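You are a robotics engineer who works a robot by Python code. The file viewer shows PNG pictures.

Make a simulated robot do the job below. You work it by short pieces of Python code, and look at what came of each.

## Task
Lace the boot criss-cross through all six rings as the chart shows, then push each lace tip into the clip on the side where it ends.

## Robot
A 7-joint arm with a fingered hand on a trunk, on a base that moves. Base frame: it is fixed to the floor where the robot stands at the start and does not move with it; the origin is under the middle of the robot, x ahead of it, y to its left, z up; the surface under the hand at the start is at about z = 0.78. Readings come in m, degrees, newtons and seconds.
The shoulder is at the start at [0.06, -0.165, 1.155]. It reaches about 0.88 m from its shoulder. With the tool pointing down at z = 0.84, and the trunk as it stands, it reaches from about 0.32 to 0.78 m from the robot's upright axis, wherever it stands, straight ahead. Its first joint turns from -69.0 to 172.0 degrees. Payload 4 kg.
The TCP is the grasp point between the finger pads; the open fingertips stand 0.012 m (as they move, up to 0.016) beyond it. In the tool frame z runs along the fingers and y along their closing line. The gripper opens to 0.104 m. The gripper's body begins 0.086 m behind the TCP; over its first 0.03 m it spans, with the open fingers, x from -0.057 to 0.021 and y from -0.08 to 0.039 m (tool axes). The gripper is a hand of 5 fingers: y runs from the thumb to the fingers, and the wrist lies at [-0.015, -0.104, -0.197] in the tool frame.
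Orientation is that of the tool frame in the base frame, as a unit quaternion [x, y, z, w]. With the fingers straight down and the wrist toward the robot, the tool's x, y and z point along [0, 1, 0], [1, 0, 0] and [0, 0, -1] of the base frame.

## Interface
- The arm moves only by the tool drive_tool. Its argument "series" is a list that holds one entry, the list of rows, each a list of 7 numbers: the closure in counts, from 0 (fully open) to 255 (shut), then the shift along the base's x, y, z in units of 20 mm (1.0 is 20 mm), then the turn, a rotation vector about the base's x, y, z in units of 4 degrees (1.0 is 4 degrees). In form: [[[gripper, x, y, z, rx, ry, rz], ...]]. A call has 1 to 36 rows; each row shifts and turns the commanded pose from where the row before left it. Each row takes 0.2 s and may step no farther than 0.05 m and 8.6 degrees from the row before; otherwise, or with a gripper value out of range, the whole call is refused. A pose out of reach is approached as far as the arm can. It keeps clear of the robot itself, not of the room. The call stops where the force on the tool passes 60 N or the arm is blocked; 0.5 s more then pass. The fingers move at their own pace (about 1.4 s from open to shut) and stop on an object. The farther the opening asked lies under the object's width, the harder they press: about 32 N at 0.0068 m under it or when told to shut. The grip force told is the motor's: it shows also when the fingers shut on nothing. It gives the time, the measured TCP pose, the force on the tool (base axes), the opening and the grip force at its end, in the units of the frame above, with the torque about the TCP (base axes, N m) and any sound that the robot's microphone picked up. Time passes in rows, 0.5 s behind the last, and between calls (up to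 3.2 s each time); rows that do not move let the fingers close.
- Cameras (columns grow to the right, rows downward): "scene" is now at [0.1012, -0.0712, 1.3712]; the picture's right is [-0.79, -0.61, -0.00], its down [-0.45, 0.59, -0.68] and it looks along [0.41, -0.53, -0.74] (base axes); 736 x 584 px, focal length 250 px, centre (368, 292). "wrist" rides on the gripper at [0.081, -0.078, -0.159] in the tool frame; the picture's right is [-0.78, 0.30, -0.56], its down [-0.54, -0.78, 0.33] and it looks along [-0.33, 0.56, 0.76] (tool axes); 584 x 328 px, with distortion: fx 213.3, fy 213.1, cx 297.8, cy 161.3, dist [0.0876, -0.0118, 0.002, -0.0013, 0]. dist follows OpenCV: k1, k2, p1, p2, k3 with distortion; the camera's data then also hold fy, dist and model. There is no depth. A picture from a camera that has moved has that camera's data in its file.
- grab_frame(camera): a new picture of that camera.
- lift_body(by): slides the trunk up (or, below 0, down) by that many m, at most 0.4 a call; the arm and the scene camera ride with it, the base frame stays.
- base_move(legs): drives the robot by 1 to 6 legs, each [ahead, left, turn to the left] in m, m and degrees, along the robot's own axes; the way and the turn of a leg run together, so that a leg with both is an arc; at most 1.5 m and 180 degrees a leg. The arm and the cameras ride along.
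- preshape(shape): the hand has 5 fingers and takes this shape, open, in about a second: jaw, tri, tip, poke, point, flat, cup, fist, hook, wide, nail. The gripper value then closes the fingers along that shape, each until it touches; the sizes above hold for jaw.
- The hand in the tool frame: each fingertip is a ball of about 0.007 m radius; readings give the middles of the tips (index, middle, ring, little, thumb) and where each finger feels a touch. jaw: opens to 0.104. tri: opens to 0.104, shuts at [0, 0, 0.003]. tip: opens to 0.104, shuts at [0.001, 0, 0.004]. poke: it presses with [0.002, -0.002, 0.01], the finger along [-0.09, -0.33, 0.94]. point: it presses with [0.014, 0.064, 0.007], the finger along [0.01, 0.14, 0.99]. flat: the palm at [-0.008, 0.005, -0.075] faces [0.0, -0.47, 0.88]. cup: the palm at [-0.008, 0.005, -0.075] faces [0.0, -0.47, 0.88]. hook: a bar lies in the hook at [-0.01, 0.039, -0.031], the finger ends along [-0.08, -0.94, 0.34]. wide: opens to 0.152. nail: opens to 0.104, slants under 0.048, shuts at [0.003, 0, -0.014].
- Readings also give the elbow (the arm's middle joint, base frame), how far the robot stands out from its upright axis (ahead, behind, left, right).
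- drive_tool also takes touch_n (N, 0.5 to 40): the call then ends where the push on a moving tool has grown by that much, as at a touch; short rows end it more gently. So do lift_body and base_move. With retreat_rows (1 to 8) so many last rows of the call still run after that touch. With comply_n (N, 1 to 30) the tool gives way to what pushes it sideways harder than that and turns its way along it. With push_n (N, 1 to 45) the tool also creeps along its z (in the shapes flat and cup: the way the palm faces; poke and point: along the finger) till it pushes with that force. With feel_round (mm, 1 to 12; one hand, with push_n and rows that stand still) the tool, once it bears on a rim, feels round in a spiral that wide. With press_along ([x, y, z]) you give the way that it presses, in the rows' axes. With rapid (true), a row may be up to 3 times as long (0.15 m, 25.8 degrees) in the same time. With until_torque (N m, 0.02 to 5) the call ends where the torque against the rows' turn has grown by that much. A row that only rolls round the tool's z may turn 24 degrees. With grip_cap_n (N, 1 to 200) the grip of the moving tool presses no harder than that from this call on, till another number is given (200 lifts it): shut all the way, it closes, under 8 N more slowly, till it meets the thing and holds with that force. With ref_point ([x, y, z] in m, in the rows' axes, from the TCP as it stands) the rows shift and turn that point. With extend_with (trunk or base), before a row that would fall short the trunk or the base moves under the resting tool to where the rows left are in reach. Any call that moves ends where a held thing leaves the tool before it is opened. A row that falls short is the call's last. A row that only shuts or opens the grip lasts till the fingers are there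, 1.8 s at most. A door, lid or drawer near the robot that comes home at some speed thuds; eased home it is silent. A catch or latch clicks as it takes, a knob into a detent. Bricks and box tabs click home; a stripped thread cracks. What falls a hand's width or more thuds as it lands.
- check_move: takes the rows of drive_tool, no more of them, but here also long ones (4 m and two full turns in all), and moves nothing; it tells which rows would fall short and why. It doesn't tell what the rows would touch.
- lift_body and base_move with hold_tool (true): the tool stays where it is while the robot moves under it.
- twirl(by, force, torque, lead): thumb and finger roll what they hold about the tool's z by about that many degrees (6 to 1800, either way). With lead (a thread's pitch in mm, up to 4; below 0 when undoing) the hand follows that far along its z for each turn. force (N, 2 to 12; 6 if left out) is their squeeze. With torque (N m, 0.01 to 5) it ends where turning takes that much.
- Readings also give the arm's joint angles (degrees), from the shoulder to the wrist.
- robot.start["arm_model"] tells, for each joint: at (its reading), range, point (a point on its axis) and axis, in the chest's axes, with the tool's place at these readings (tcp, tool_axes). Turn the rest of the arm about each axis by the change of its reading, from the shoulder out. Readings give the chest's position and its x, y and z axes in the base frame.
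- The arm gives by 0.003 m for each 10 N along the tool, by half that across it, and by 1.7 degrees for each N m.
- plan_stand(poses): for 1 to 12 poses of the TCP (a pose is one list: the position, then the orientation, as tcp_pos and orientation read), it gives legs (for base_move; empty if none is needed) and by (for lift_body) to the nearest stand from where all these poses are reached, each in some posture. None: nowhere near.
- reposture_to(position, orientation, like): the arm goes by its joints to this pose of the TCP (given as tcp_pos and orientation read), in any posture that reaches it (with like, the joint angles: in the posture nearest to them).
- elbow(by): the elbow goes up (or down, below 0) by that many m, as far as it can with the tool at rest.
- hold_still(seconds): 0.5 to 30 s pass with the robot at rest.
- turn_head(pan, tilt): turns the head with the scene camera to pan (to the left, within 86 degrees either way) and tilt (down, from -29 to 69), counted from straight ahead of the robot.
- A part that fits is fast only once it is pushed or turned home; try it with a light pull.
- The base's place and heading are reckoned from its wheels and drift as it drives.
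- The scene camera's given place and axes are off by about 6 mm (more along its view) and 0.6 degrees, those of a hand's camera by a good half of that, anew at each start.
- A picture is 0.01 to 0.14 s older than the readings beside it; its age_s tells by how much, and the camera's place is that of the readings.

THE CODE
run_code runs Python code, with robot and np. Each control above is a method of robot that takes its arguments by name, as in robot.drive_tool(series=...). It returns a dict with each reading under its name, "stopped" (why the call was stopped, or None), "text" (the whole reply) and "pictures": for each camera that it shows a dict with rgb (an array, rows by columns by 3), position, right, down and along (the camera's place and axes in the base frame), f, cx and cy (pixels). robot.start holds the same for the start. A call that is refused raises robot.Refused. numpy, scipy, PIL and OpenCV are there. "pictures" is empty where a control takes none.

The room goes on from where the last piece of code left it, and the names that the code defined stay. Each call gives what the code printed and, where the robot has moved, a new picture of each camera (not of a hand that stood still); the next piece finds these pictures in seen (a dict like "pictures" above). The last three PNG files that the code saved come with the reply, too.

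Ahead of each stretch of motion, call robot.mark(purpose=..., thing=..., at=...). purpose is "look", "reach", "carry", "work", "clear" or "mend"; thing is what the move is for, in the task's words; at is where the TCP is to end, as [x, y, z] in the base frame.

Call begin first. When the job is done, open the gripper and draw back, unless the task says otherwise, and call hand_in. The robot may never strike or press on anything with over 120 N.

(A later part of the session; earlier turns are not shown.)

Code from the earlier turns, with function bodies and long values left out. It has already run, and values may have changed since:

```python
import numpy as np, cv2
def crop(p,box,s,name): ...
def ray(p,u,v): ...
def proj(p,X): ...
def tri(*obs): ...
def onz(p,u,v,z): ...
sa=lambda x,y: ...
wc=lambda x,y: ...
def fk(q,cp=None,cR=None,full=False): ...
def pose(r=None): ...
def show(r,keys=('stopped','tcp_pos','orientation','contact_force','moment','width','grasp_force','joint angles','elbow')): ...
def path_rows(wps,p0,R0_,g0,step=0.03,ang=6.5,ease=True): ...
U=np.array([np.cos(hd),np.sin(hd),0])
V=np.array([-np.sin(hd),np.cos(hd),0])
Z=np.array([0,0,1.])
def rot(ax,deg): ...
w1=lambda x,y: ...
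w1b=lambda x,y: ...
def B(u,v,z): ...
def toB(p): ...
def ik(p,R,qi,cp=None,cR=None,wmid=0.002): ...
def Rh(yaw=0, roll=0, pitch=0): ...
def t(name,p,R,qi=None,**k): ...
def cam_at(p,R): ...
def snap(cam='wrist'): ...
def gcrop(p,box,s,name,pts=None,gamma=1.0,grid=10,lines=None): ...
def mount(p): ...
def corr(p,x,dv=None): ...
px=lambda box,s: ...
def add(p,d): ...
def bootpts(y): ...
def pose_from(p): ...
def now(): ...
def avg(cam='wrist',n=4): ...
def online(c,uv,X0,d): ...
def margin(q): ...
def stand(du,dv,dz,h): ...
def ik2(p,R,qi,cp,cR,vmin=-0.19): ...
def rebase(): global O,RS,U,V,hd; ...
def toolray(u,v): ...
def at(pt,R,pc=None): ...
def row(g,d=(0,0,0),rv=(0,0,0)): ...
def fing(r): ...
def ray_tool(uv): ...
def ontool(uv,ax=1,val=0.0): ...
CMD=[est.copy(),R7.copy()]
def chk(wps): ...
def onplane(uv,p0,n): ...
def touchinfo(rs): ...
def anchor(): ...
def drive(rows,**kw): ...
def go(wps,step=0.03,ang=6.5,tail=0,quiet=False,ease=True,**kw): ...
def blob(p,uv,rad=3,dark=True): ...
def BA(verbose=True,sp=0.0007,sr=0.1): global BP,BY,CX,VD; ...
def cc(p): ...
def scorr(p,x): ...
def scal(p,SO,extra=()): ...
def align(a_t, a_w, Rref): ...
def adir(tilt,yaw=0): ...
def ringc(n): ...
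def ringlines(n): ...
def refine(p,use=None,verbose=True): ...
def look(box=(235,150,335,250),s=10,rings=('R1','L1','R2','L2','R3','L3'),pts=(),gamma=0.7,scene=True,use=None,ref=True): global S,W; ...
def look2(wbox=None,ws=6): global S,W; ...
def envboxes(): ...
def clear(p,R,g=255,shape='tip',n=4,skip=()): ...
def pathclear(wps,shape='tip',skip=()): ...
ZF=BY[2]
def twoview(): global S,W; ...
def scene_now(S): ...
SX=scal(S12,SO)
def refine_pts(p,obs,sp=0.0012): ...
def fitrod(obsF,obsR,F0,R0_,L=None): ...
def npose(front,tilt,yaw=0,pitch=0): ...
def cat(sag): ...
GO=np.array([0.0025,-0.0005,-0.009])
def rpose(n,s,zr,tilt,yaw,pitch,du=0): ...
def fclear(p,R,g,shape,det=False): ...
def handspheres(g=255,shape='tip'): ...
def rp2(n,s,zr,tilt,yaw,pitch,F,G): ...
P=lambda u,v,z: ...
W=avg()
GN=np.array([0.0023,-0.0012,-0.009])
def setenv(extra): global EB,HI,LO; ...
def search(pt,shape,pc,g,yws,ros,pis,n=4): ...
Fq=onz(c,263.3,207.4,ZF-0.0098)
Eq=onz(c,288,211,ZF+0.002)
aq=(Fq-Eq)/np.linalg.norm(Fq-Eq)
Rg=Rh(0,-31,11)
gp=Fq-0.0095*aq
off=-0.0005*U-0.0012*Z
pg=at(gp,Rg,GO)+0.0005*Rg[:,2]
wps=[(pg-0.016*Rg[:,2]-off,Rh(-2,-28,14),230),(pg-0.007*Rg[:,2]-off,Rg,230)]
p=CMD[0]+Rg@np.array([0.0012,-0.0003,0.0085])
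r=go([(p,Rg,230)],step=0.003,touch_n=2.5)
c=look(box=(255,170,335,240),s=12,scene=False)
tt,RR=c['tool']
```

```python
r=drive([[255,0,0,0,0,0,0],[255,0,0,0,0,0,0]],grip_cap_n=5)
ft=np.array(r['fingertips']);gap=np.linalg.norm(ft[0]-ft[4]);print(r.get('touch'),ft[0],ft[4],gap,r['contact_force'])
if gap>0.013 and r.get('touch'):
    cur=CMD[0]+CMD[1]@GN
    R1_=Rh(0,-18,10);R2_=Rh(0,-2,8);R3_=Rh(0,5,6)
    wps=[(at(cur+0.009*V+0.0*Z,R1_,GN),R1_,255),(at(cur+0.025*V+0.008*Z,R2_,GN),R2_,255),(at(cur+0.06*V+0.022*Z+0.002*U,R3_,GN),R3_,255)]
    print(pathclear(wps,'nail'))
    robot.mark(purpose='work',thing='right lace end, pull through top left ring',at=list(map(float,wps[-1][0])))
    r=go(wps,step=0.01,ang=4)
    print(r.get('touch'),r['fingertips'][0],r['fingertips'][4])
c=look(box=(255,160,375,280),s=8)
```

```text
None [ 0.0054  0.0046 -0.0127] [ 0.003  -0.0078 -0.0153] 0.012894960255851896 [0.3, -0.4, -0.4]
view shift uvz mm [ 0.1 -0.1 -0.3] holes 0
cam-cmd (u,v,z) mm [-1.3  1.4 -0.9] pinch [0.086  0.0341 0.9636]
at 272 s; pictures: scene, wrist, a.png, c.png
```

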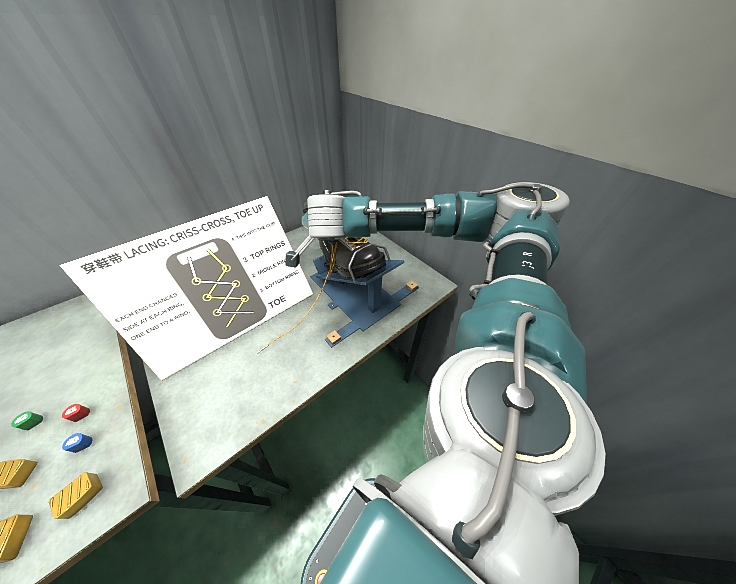

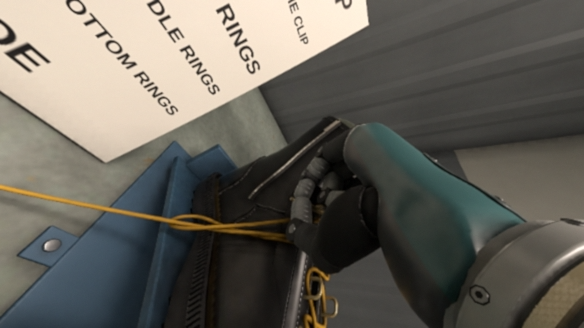

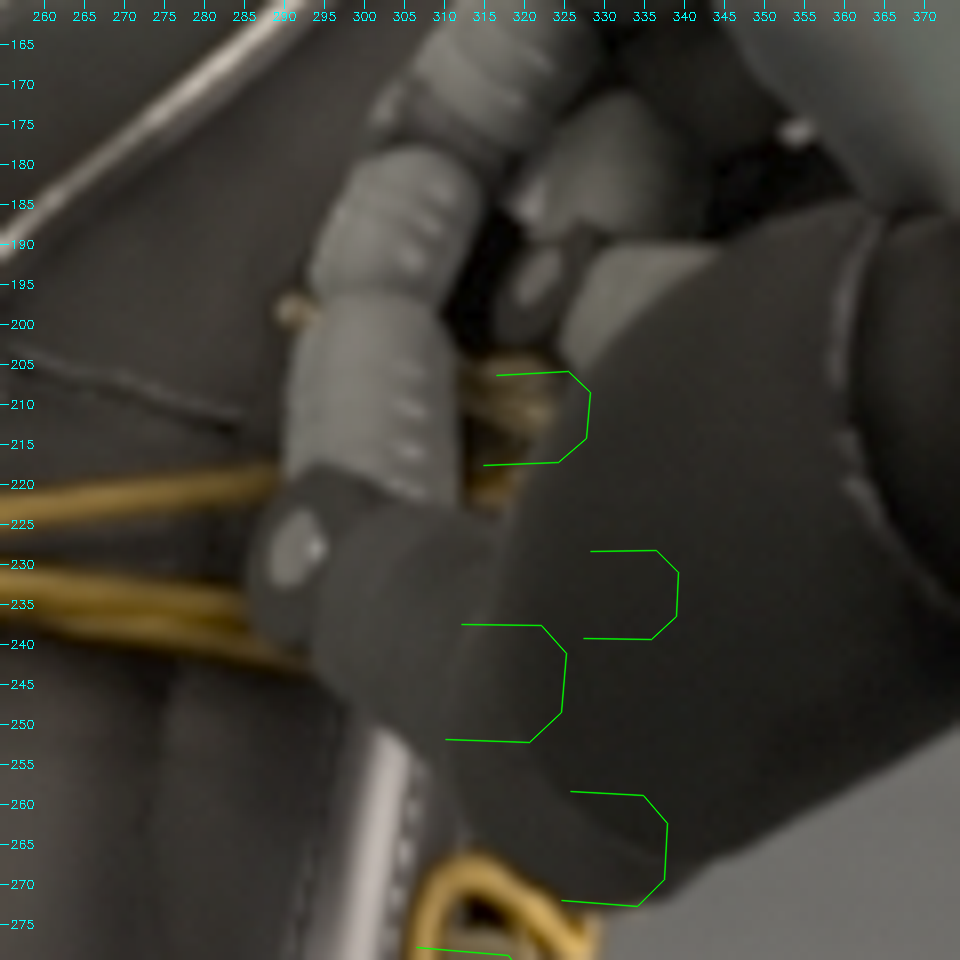

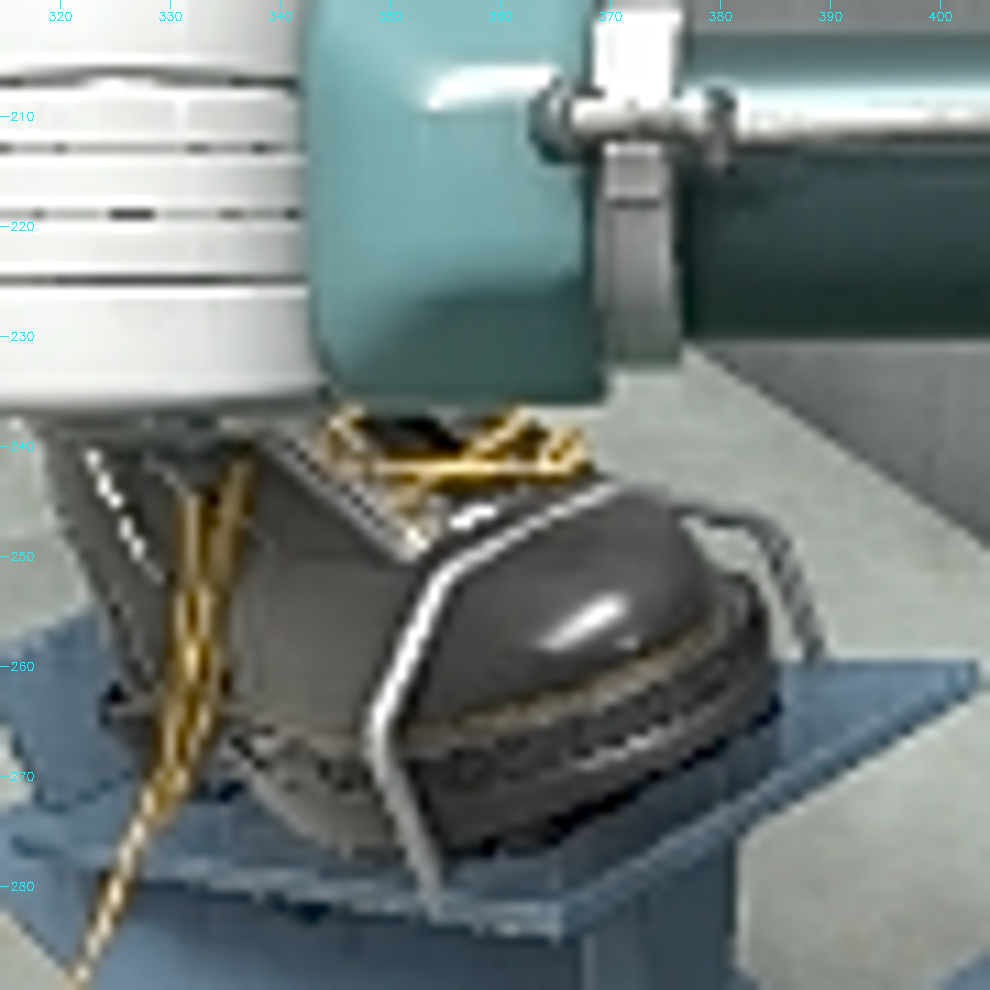

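```python
robot.mark(purpose='mend',thing='right lace tip, missed grip outside top left ring',at=list(map(float,CMD[0])))
r=drive([[227,0,0,0,0,0,0]])
c=look(box=(275,180,335,230),s=16,scene=False,gamma=0.55)
tt,RR=c['tool'];print('GO',toB(tt+RR@GO)-[0,0,ZF])
```

```text
view shift uvz mm [ 0.1 -0.  -0.2] holes 0
cam-cmd (u,v,z) mm [-1.4  1.5 -1. ] pinch [0.0859 0.0341 0.9636]
GO [ 0.083   0.042  -0.0071]
at 273 s; pictures: scene, wrist, a.png
```

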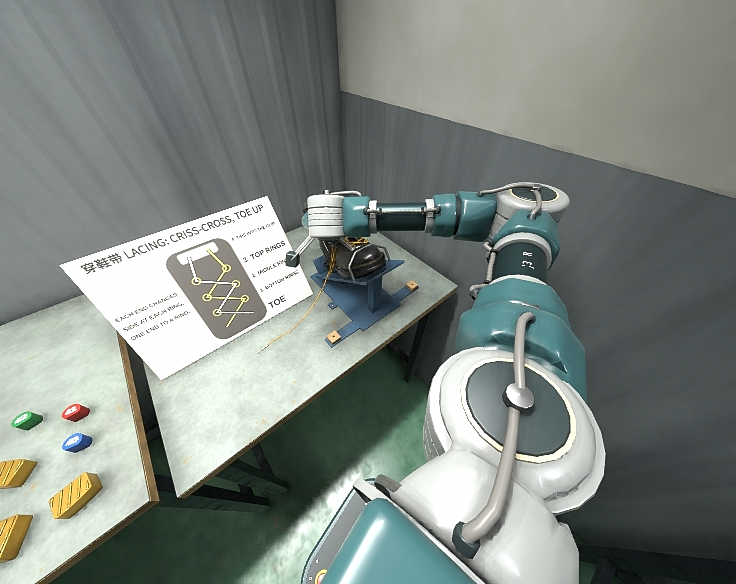

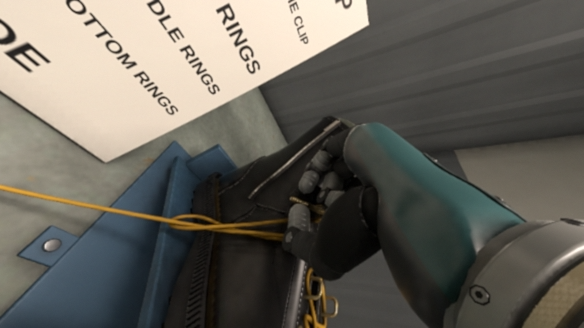

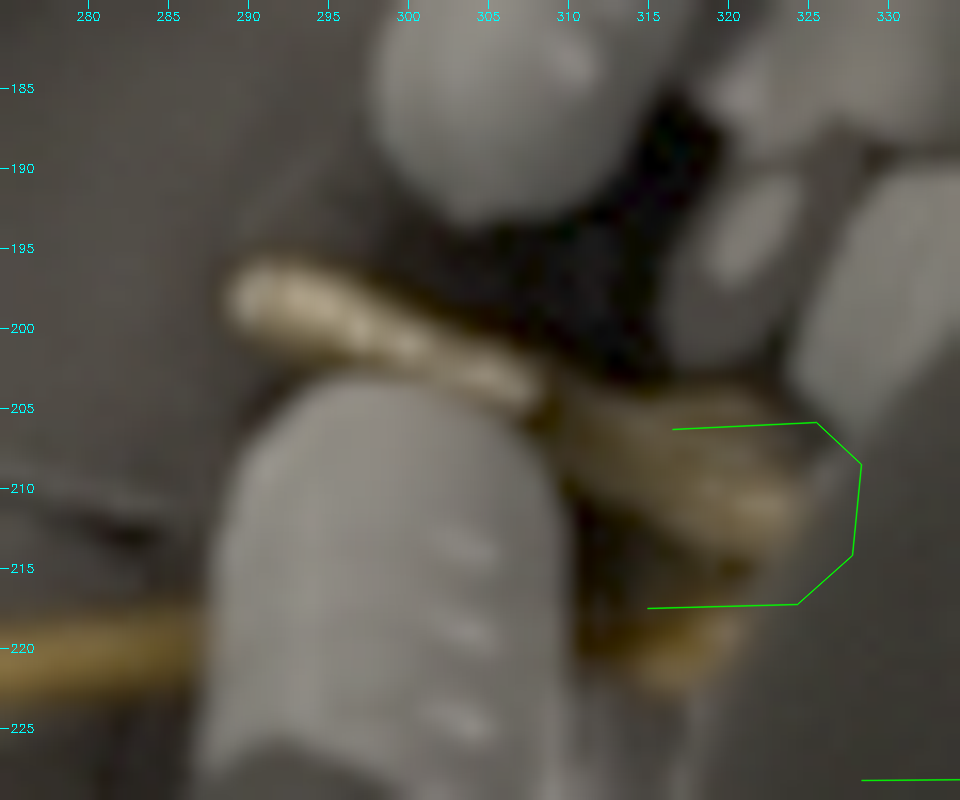

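```python
def onv(c,u,v,vv):
    o,d=ray(c,u,v);return o+d*(vv-toB(o)[1])/(d@V)
for px in ((320,210.2),(322,211),(324,211.8)): print(px,toB(onv(c,*px,0.0198))-[0,0,ZF])
Rq=onv(c,323,211.4,0.0198)
for z in (-0.008,-0.010,-0.012,-0.014,-0.016,-0.018):
    F_=onz(c,288.7,197.6,ZF+z);a=(F_-Rq);L=np.linalg.norm(a);a/=L
    e=B(0.085,0.030,ZF)-Rq;n_=np.cross(a,U);n_/=np.linalg.norm(n_)
    print(z,toB(F_),'L',round(L*1000,1),'tilt',np.degrees(np.arcsin(-a[2])).round(1),'corner dist',round(e@n_*1000,1),'tool',(RR.T@(F_-0.009*a-tt)-GO).round(4))
```

```text
(320, 210.2) [0.087  0.0198 0.0039]
(322, 211) [0.086  0.0198 0.0059]
(324, 211.8) [0.0851 0.0198 0.0078]
-0.008 [0.0739 0.0584 0.9717] L 43.0 tilt 20.2 corner dist 2.7 tool [ 0.006  -0.0054 -0.0073]
-0.01 [0.0764 0.0552 0.9697] L 40.2 tilt 24.7 corner dist 1.8 tool [ 0.004  -0.0038 -0.0042]
-0.012 [0.0789 0.0519 0.9677] L 37.8 tilt 29.9 corner dist 0.7 tool [ 0.0022 -0.0023 -0.0012]
-0.014 [0.0814 0.0486 0.9657] L 35.8 tilt 35.6 corner dist -0.4 tool [ 0.0004 -0.0008  0.0016]
-0.016 [0.084  0.0454 0.9637] L 34.3 tilt 41.7 corner dist -1.7 tool [-0.0013  0.0006  0.0044]
-0.018 [0.0865 0.0421 0.9617] L 33.4 tilt 48.0 corner dist -3.0 tool [-0.0028  0.002   0.0072]
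at 273 s; pictures: none, as the robot has not moved
```

```python
Rg2=Rh(-2,-37,10)
gp=tt+RR@(GO+[0,0.0005,0.0045]);off=tt-CMD[0]
pg=at(gp,Rg2,GO);print(toB(gp)-[0,0,ZF],clear(pg,Rg2,227,'nail',4))
robot.mark(purpose='mend',thing='right lace tip, grip again outside top left ring',at=list(map(float,pg)))
r=go([(pg-off,Rg2,229)],step=0.002,ang=2.5,touch_n=2.5)
print(r.get('touch'))
c=look(box=(275,180,335,230),s=16,scene=False,gamma=0.55)
tt,RR=c['tool'];print('GO',toB(tt+RR@GO)-[0,0,ZF],proj(c,tt+RR@GO))
```

```text
[ 0.0843  0.0398 -0.0108] [(np.float64(3.2), 'nail', 'flapL'), (np.float64(3.2), 'nail', 'body'), (np.float64(3.8), 'nail', 'flapL'), (np.float64(4.1), 'nail', 'body')]
{'stopped': None, 'tcp_pos': [0.523, -0.4562, 0.9627], 'orientation': [0.731, 0.599, -0.201, 0.258], 'contact_force': [-0.3, 0.9, 0.3], 'moment': [0.01, 0.03, -0.03], 'width': 0.0116, 'grasp_force': 0.1, 'joint angles': [81.8, 79.3, -88.4, 114.6, 28.5, -78.4, 42.7], 'elbow': [0.1402, -0.4962, 1.1466]}
{"joints allow a turn about the tool's z of": [60.0, -210.0]}
reading-cmd mm [-0.8 -0.5 -1.7] at [0.0875 0.0309 0.9644]
None
view shift uvz mm [ 0.3  0.4 -1.4] holes 0
cam-cmd (u,v,z) mm [-0.5  0.6 -2.2] pinch [0.0877 0.03   0.9595]
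GO [ 0.0853  0.0389 -0.012 ] [[299.4275 200.1729]]
at 274 s; pictures: scene, wrist, a.png
```

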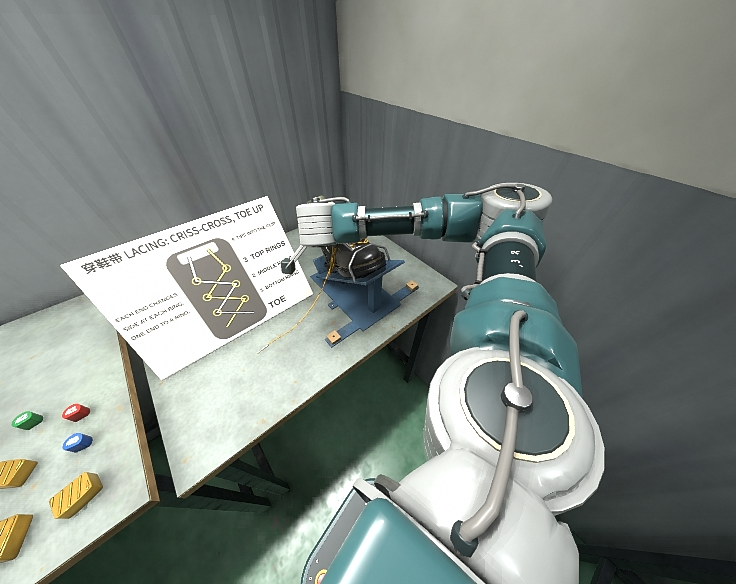

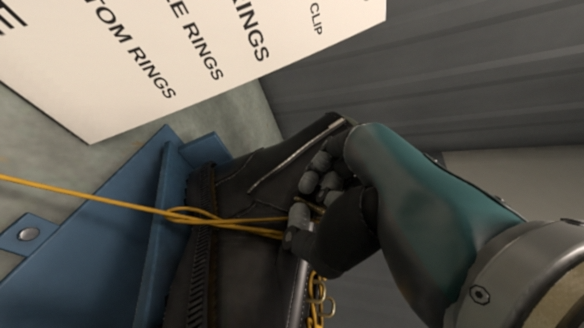

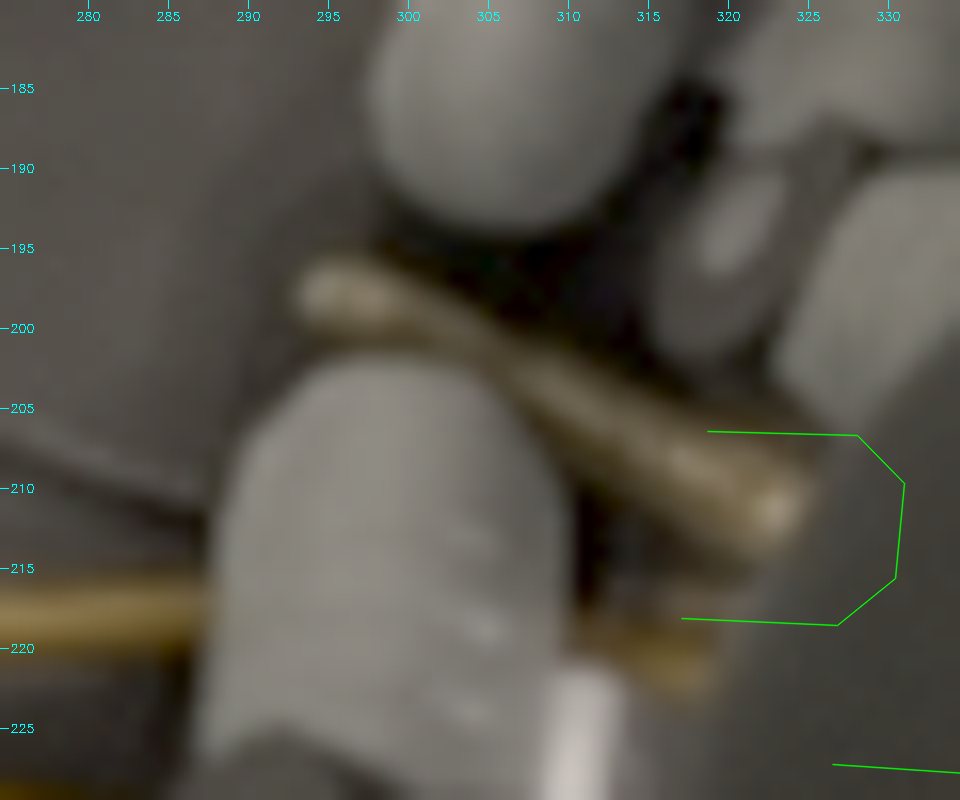

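```python
r=drive([[255,0,0,0,0,0,0],[255,0,0,0,0,0,0]],grip_cap_n=5)
ft=np.array(r['fingertips']);gap=np.linalg.norm(ft[0]-ft[4]);print(r.get('touch'),ft[0],ft[4],gap,r['contact_force'])
if gap>0.013 and r.get('touch'):
    cur=CMD[0]+CMD[1]@GN
    R1_=Rh(0,-22,10);R2_=Rh(0,-4,8);R3_=Rh(0,5,6)
    wps=[(at(cur+0.011*V+0.002*Z,R1_,GN),R1_,255),(at(cur+0.028*V+0.011*Z,R2_,GN),R2_,255),(at(cur+0.06*V+0.026*Z+0.002*U,R3_,GN),R3_,255)]
    print(pathclear(wps,'nail'))
    robot.mark(purpose='work',thing='right lace end, pull through top left ring',at=list(map(float,wps[-1][0])))
    r=go(wps,step=0.01,ang=4)
    print(r.get('touch'),r['fingertips'][0],r['fingertips'][4])
c=look(box=(255,160,375,280),s=8)
```

```text
[[0.0027, -0.0014, -0.0108], None, None, None, [0.0048, -0.0047, -0.0108]] [ 0.0048  0.0042 -0.0135] [ 0.003  -0.009  -0.0164] 0.013634148304899724 [-0.3, -0.3, 0.5]
[(3.4, 'rPIP', 'clip', 2, 11), (3.4, 'rPIP', 'clip', 3, 11), (3.5, 'rPIP', 'clip', 0, 11)]
{'stopped': None, 'tcp_pos': [0.5384, -0.3933, 0.986], 'orientation': [0.781, 0.62, 0.066, 0.016], 'contact_force': [-0.5, -0.5, -0.1], 'moment': [0.0, -0.01, 0.01], 'width': 0.0, 'grasp_force': 4.6, 'joint angles': [83.1, 85.0, -80.1, 109.0, 64.7, -57.1, 45.7], 'elbow': [0.1085, -0.5038, 1.1562]}
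{'touch': [[0.0024, -0.001, -0.0098], None, None, None, [0.004, -0.0051, -0.0106]], "joints allow a turn about the tool's z of": [150.0, -190.0]}
reading-cmd mm [-1.4 -1.3 -0.9] at [0.0891 0.0966 0.9869]
[[0.0024, -0.001, -0.0098], None, None, None, [0.004, -0.0051, -0.0106]] [0.0048, 0.0042, -0.0135] [0.003, -0.009, -0.0164]
view shift uvz mm [-0.   1.  -0.6] holes 0
cam-cmd (u,v,z) mm [ 0.1  0.5 -0.8] pinch [0.0898 0.0977 0.9831]
at 279 s; pictures: scene, wrist, a.png, c.png
```

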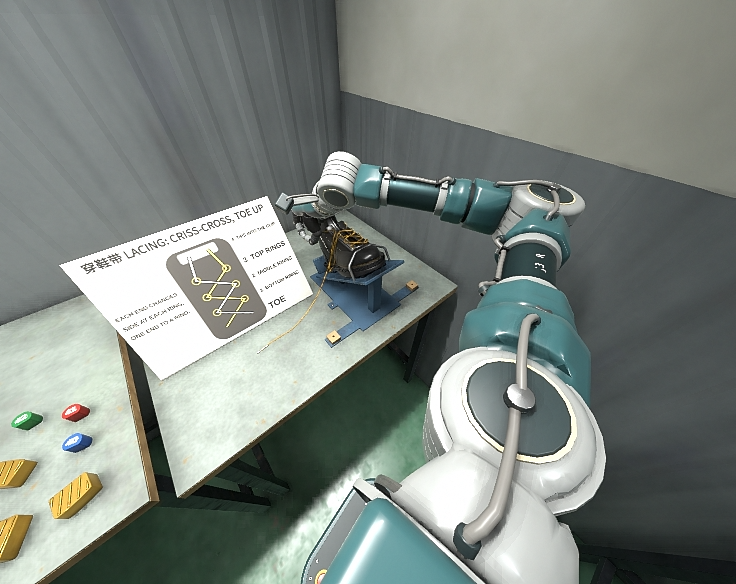

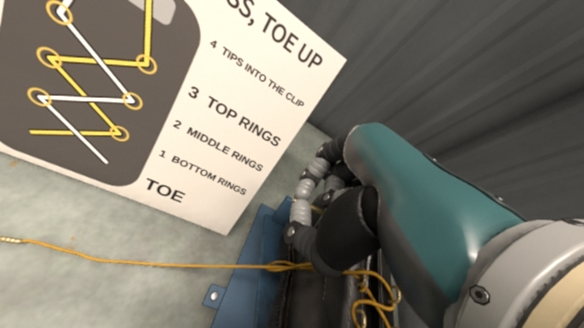

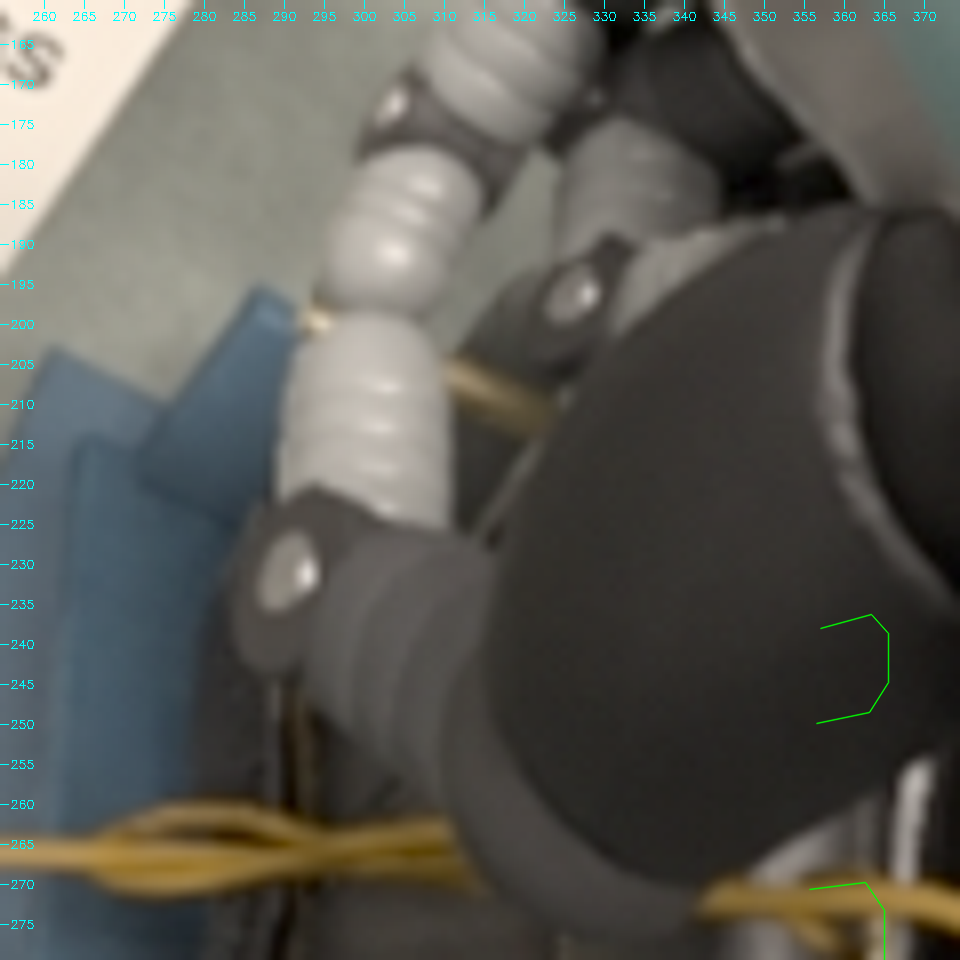

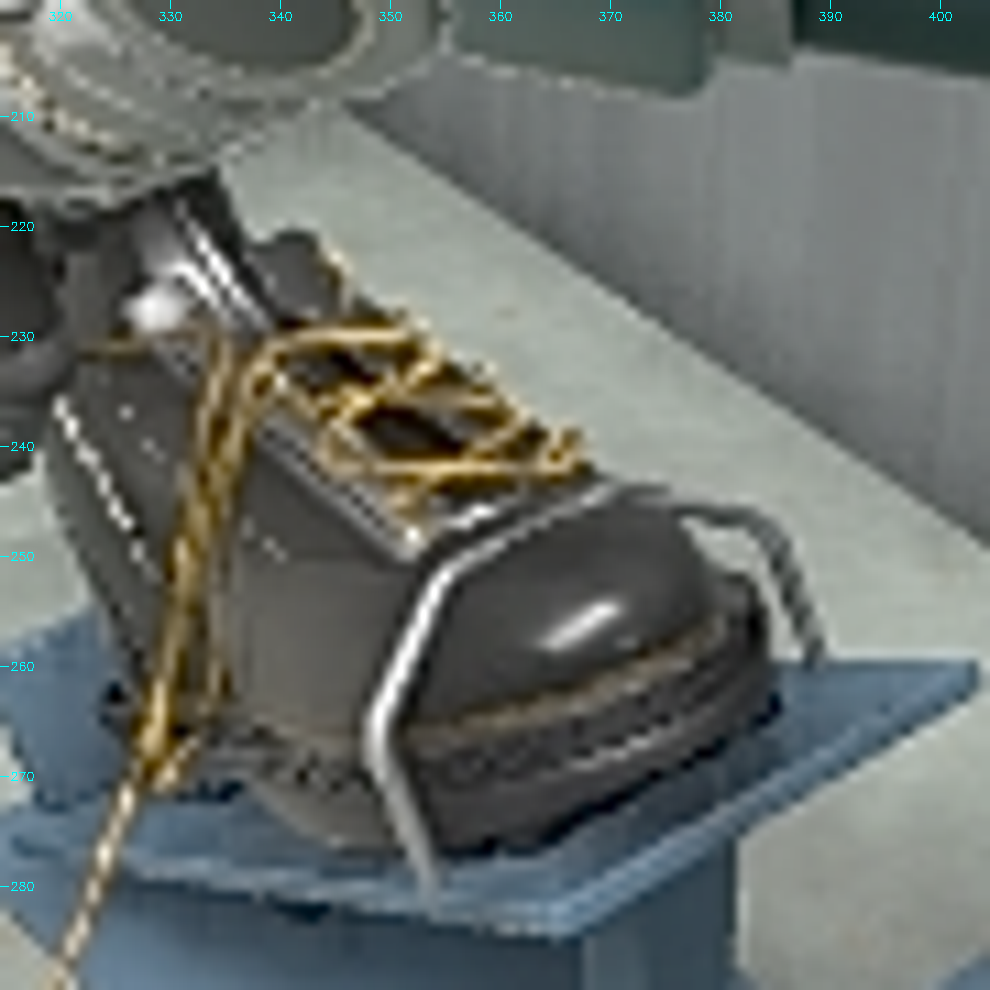

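```python
Rb=Rh(0,2,6)
w3=[(at(B(0.078,0.27,1.0),Rb,GN),Rb,255)]
print(pathclear(w3,'nail'))
robot.mark(purpose='work',thing='right lace end, pull through top left ring',at=list(map(float,w3[-1][0])))
r=go(w3,step=0.018,ang=5)
print(r.get('touch'),r['fingertips'][0],r['fingertips'][4])
S=avg('scene',6);W=avg()
gcrop(S,(315,200,405,290),11,'c.png',gamma=0.7)
gcrop(W,(255,170,335,240),12,'a.png',gamma=0.7,grid=5)
```

```text
[(31.5, 'lPIP', 'clip', 0, 12), (45.4, 'lPIP', 'clip', 1, 12), (58.0, 'lPIP', 'shaft', 2, 12)]
{'stopped': None, 'tcp_pos': [0.5684, -0.2221, 0.9868], 'orientation': [0.782, 0.621, 0.043, 0.03], 'contact_force': [0.1, -0.1, -0.1], 'moment': [-0.01, -0.01, -0.03], 'width': 0.0, 'grasp_force': 5.0, 'joint angles': [89.3, 62.5, -85.8, 116.3, 51.6, -75.8, 71.4], 'elbow': [0.2341, -0.457, 1.1576]}
{'touch': [[0.0031, -0.0016, -0.0104], None, None, None, [0.0038, -0.0041, -0.0115]], "joints allow a turn about the tool's z of": [120.0, -220.0]}
reading-cmd mm [-0.1  0.7 -4.3] at [0.0801 0.268  0.9911]
[[0.0031, -0.0016, -0.0104], None, None, None, [0.0038, -0.0041, -0.0115]] [0.0048, 0.0042, -0.0135] [0.003, -0.009, -0.0164]
at 282 s; pictures: scene, wrist, c.png, a.png
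```

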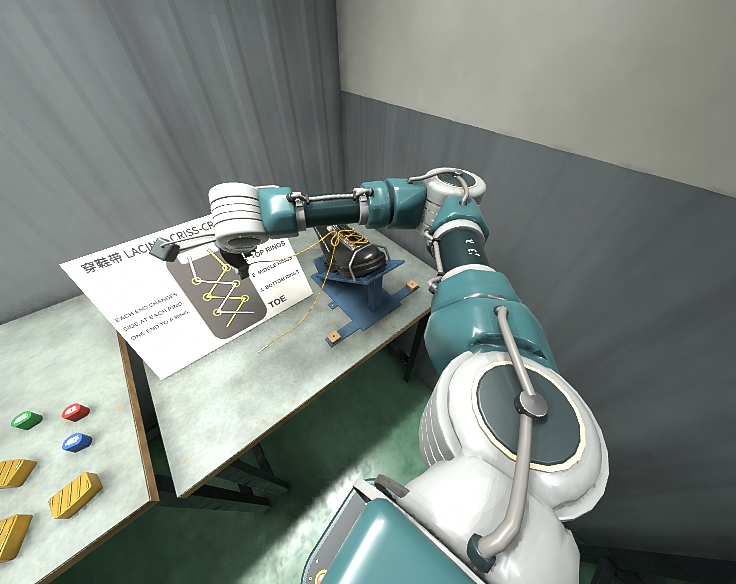

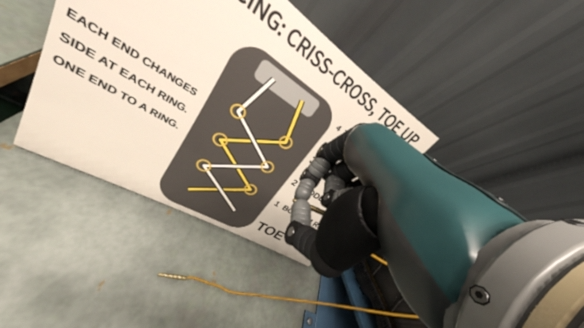

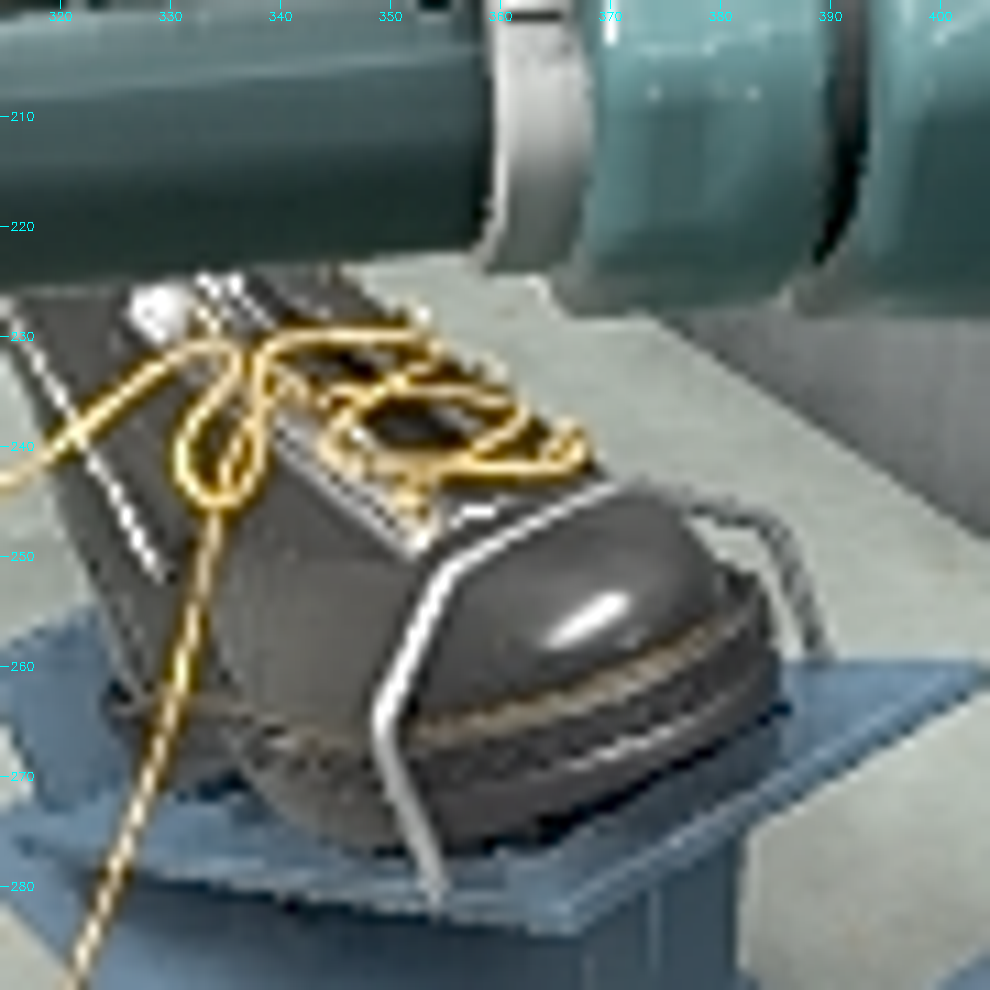

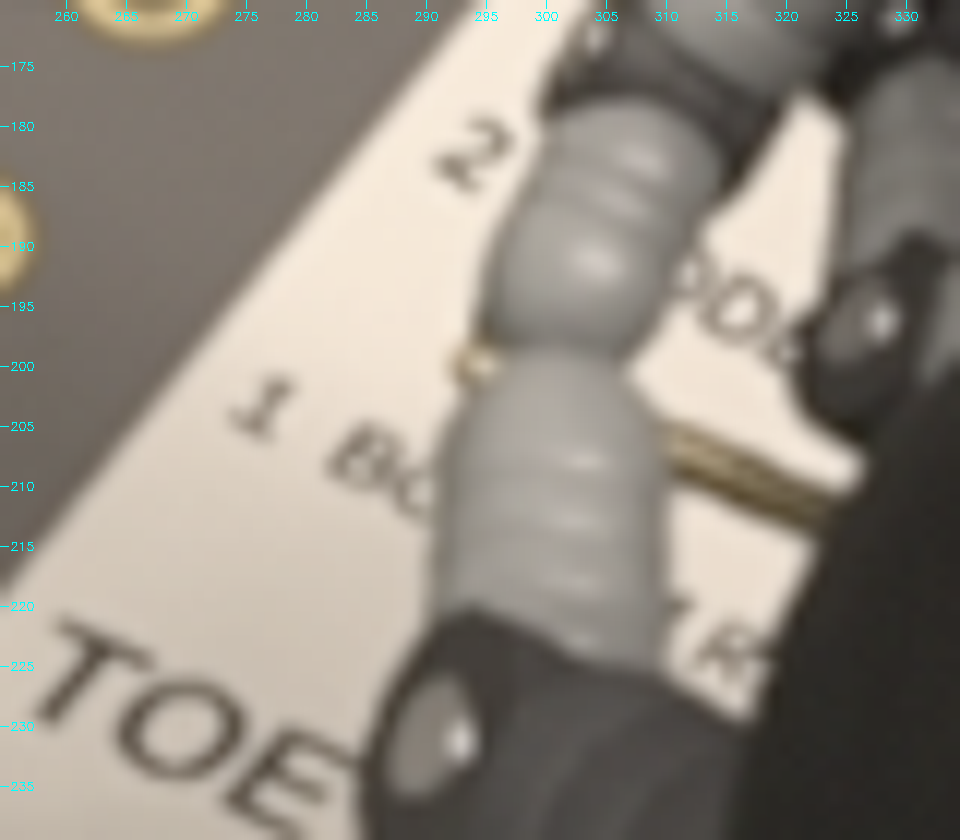

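```python
Rb=Rh(0,4,6)
w3=[(at(B(0.078,0.338,1.025),Rb,GN),Rb,255)]
robot.mark(purpose='work',thing='right lace end, pull through top left ring',at=list(map(float,w3[-1][0])))
r=go(w3,step=0.011,ang=5)
print(r.get('touch'),r['fingertips'][0],r['fingertips'][4])
S=avg('scene',6);W=avg()
gcrop(S,(315,200,405,290),11,'c.png',gamma=0.7)
c=cc(W);tt,RR=c['tool'];sc=scorr(S,SX)
a=B(0.085,0.031,ZF+0.0015);b=tt+RR@(GN-np.array([0.027,0,0]))
gcrop(S,(190,200,360,360),6,'a.png',gamma=0.9,lines=[proj(sc,cat(s_)) for s_ in (0,0.02,0.04,0.06)])
```

```text
{'stopped': None, 'tcp_pos': [0.5825, -0.1572, 1.0154], 'orientation': [0.782, 0.621, 0.058, 0.02], 'contact_force': [-0.1, 0.0, -0.4], 'moment': [0.0, 0.01, 0.02], 'width': 0.0, 'grasp_force': 4.6, 'joint angles': [90.9, 52.3, -83.1, 113.4, 53.0, -81.9, 76.3], 'elbow': [0.2811, -0.4223, 1.16]}
{'touch': [[0.0025, -0.0007, -0.0091], None, None, None, [0.004, -0.0041, -0.0115]], "joints allow a turn about the tool's z of": [130.0, -220.0]}
reading-cmd mm [-0.9 -1.1 -0.6] at [0.0801 0.3363 1.016 ]
[[0.0025, -0.0007, -0.0091], None, None, None, [0.004, -0.0041, -0.0115]] [0.0048, 0.0042, -0.0135] [0.003, -0.009, -0.0164]
at 284 s; pictures: scene, wrist, c.png, a.png
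```

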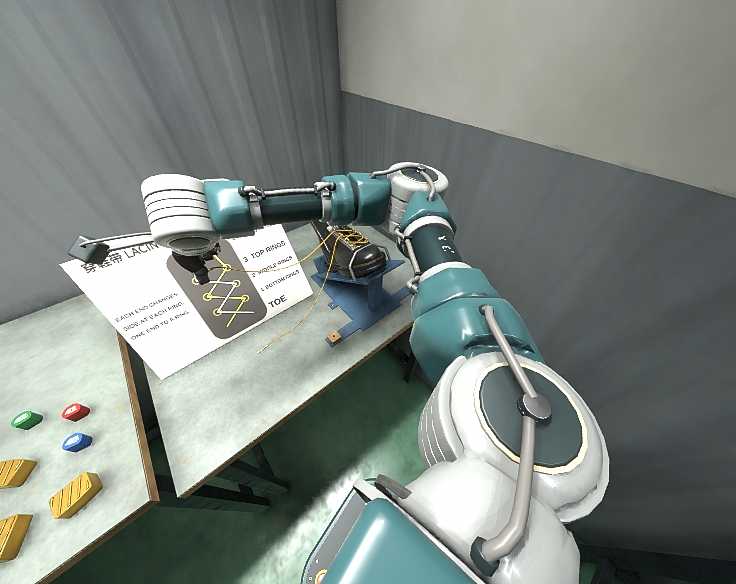

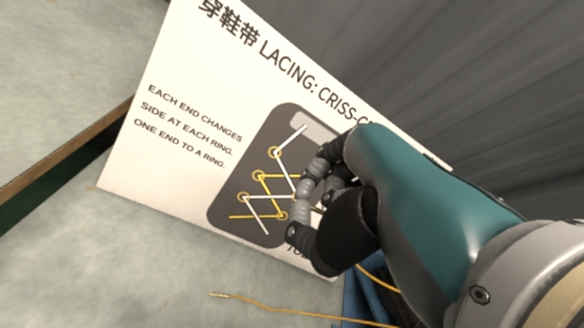

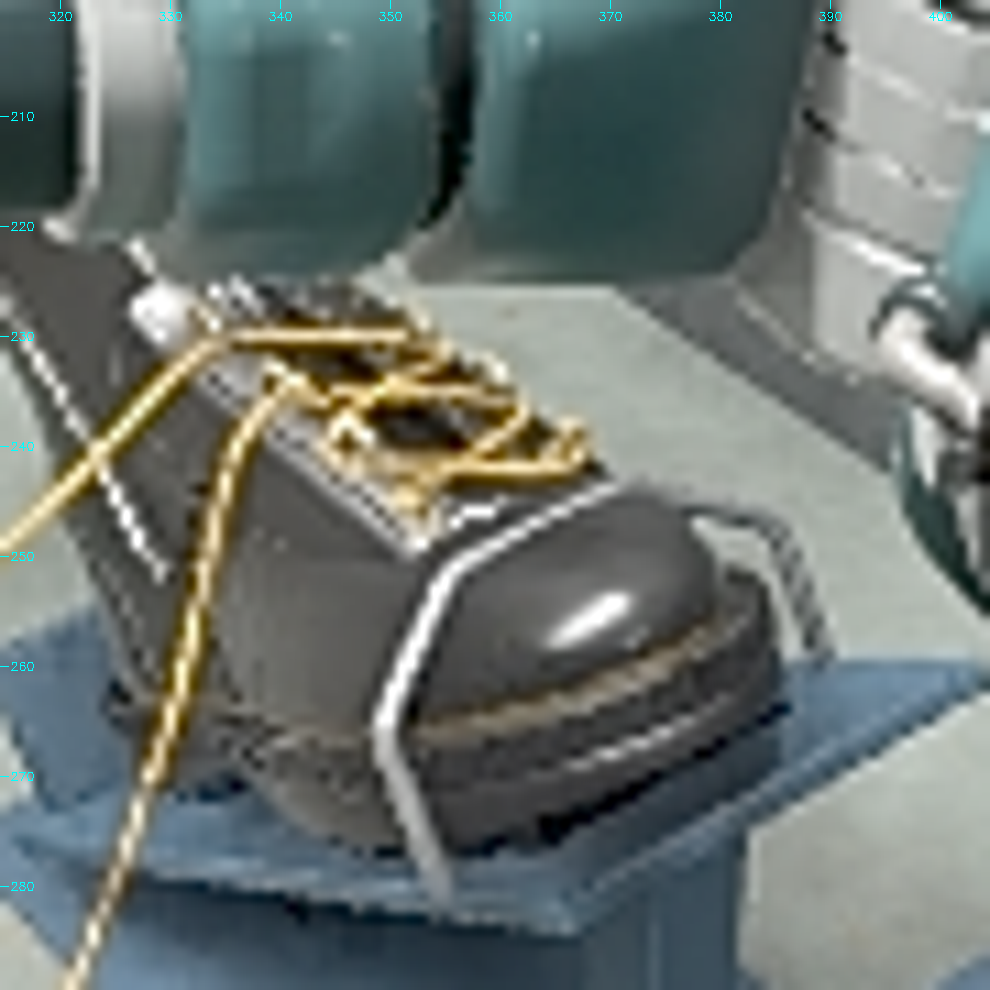

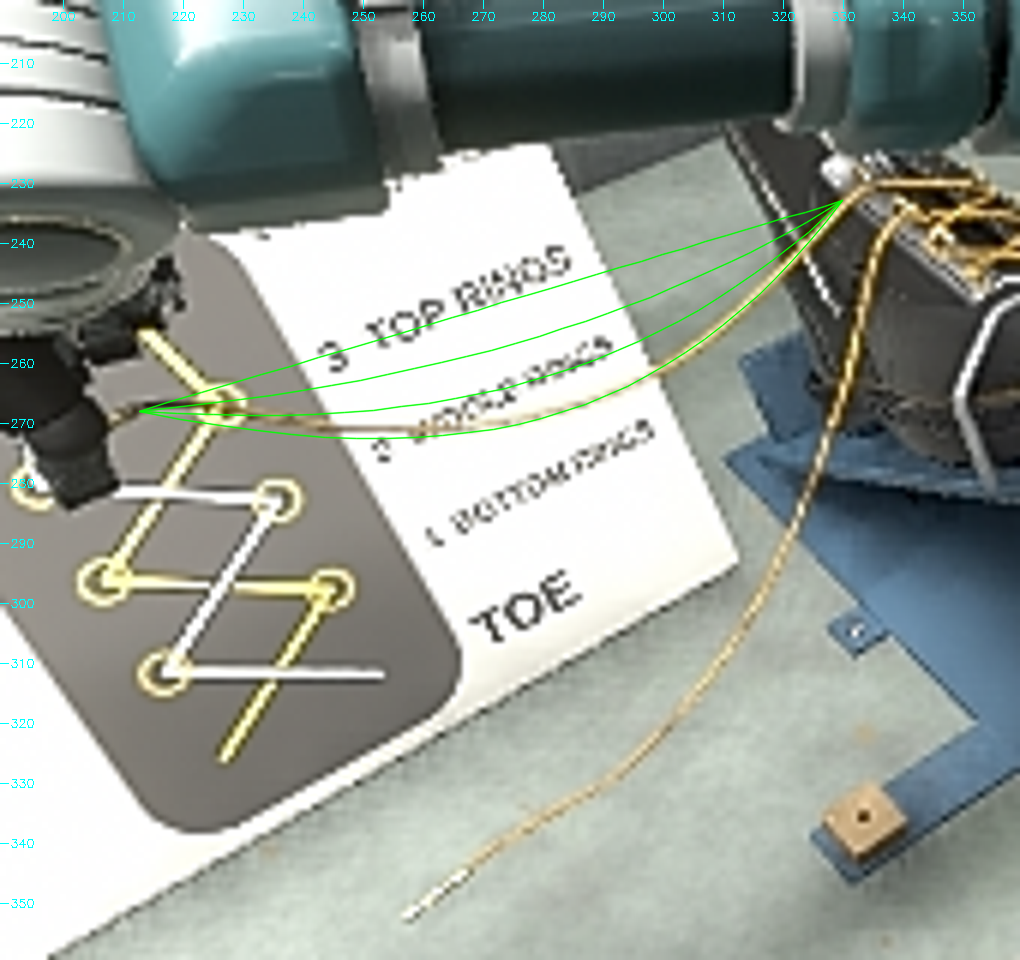

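```python
gcrop(W,(190,240,400,328),5,'a.png',gamma=0.9,grid=10)
for px in ((208,293.5),(231,297),(250,301),(266,308),(290,312),(320,317)): print(px,toB(onz(c,*px,0.7825)))
print('chart edge',toB(onz(c,98,188,0.781)),toB(onz(c,335,281,0.781)))
Rb=Rh(4,0,0)
print(clear(at(B(0.046,0.255,0.7825),Rb,GN),Rb,230,'nail',3,skip=('table',)))
```

```text
(208, 293.5) [0.0201 0.3248 0.7825]
(231, 297) [0.0249 0.2905 0.7825]
(250, 301) [0.028  0.2592 0.7825]
(266, 308) [0.0268 0.2295 0.7825]
(290, 312) [0.033  0.185  0.7825]
(320, 317) [0.0422 0.1234 0.7825]
chart edge [0.0949 0.5242 0.781 ] [0.1068 0.0971 0.781 ]
[(np.float64(3.2), 'idx3', 'card'), (np.float64(3.8), 'idxPIP', 'card'), (np.float64(4.6), 'idxPIP', 'card')]
at 284 s; pictures: a.png
```

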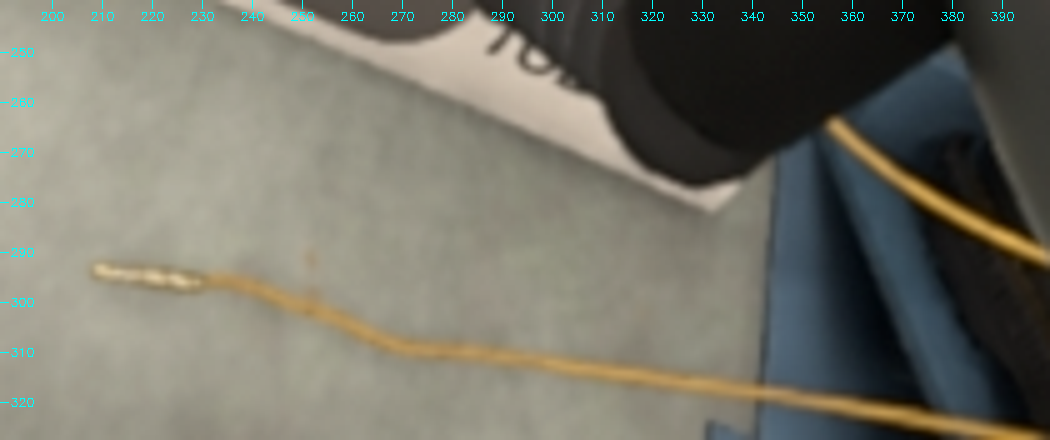

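```python
Rb=Rh(4,0,0)
pe=at(B(0.047,0.257,0.7835),Rb,GN)
wps=[(at(B(0.058,0.30,0.90),Rh(2,0,4),GN),Rh(2,0,4),255),(at(B(0.047,0.268,0.818),Rb,GN),Rb,255),(pe+0.009*Z,Rb,255)]
print(pathclear(wps,'nail',skip=('table',)))
robot.mark(purpose='carry',thing='right lace tip, lay on the table',at=list(map(float,pe)))
r=go(wps,step=0.024)
r=go([(pe-0.005*Z,Rb,255)],step=0.004,touch_n=2)
W=avg();c=cc(W);tt,RR=c['tool'];print(toB(tt+RR@GN))
gcrop(W,(190,140,350,260),6,'a.png',gamma=0.7,grid=10)
```

```text
[(5.7, 'idxPIP', 'card', 16, 17), (11.9, 'idxPIP', 'card', 15, 17), (18.2, 'idxPIP', 'card', 14, 17)]
{'stopped': None, 'tcp_pos': [0.5341, -0.2288, 0.7818], 'orientation': [0.76, 0.65, -0.002, 0.002], 'contact_force': [-0.1, -0.5, 0.4], 'moment': [-0.01, 0.0, -0.01], 'width': 0.0, 'grasp_force': 4.9, 'joint angles': [68.9, 60.7, -95.9, 109.9, 32.4, -58.5, 78.8], 'elbow': [0.2315, -0.4492, 1.093]}
{'touch': [[0.0033, -0.001, -0.01], None, None, None, [0.0036, -0.0041, -0.0095]], "joints allow a turn about the tool's z of": [120.0, -40.0]}
reading-cmd mm [-0.5 -0.1 -1.7] at [0.0484 0.2548 0.7835]
{'stopped': "stopped in row 5: the force on the tool changed by as much as was asked; the commanded pose now lies on the row's line, as far along as the tool got", 'tcp_pos': [0.5346, -0.2289, 0.7724], 'orientation': [0.76, 0.65, -0.002, 0.002], 'contact_force': [-0.2, -0.2, -0.4], 'moment': [0.0, -0.01, -0.03], 'width': 0.0, 'grasp_force': 4.7, 'joint angles': [67.7, 60.2, -95.8, 109.2, 31.3, -57.9, 79.4], 'elbow': [0.2333, -0.449, 1.0817]}
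{'touch': [[0.0026, -0.0011, -0.0104], None, None, None, [0.0045, -0.0044, -0.0104]], "joints allow a turn about the tool's z of": [120.0, -40.0], 'stopped in row 5': "the force on the tool changed by as much as was asked; the commanded pose now lies on the row's line, as far along as the tool got"}
reading-cmd mm [ 0.6 -0.9 -0.5] at [0.0476 0.2553 0.7729]
[0.0455 0.2583 0.7824]
at 289 s; pictures: scene, wrist, a.png
```

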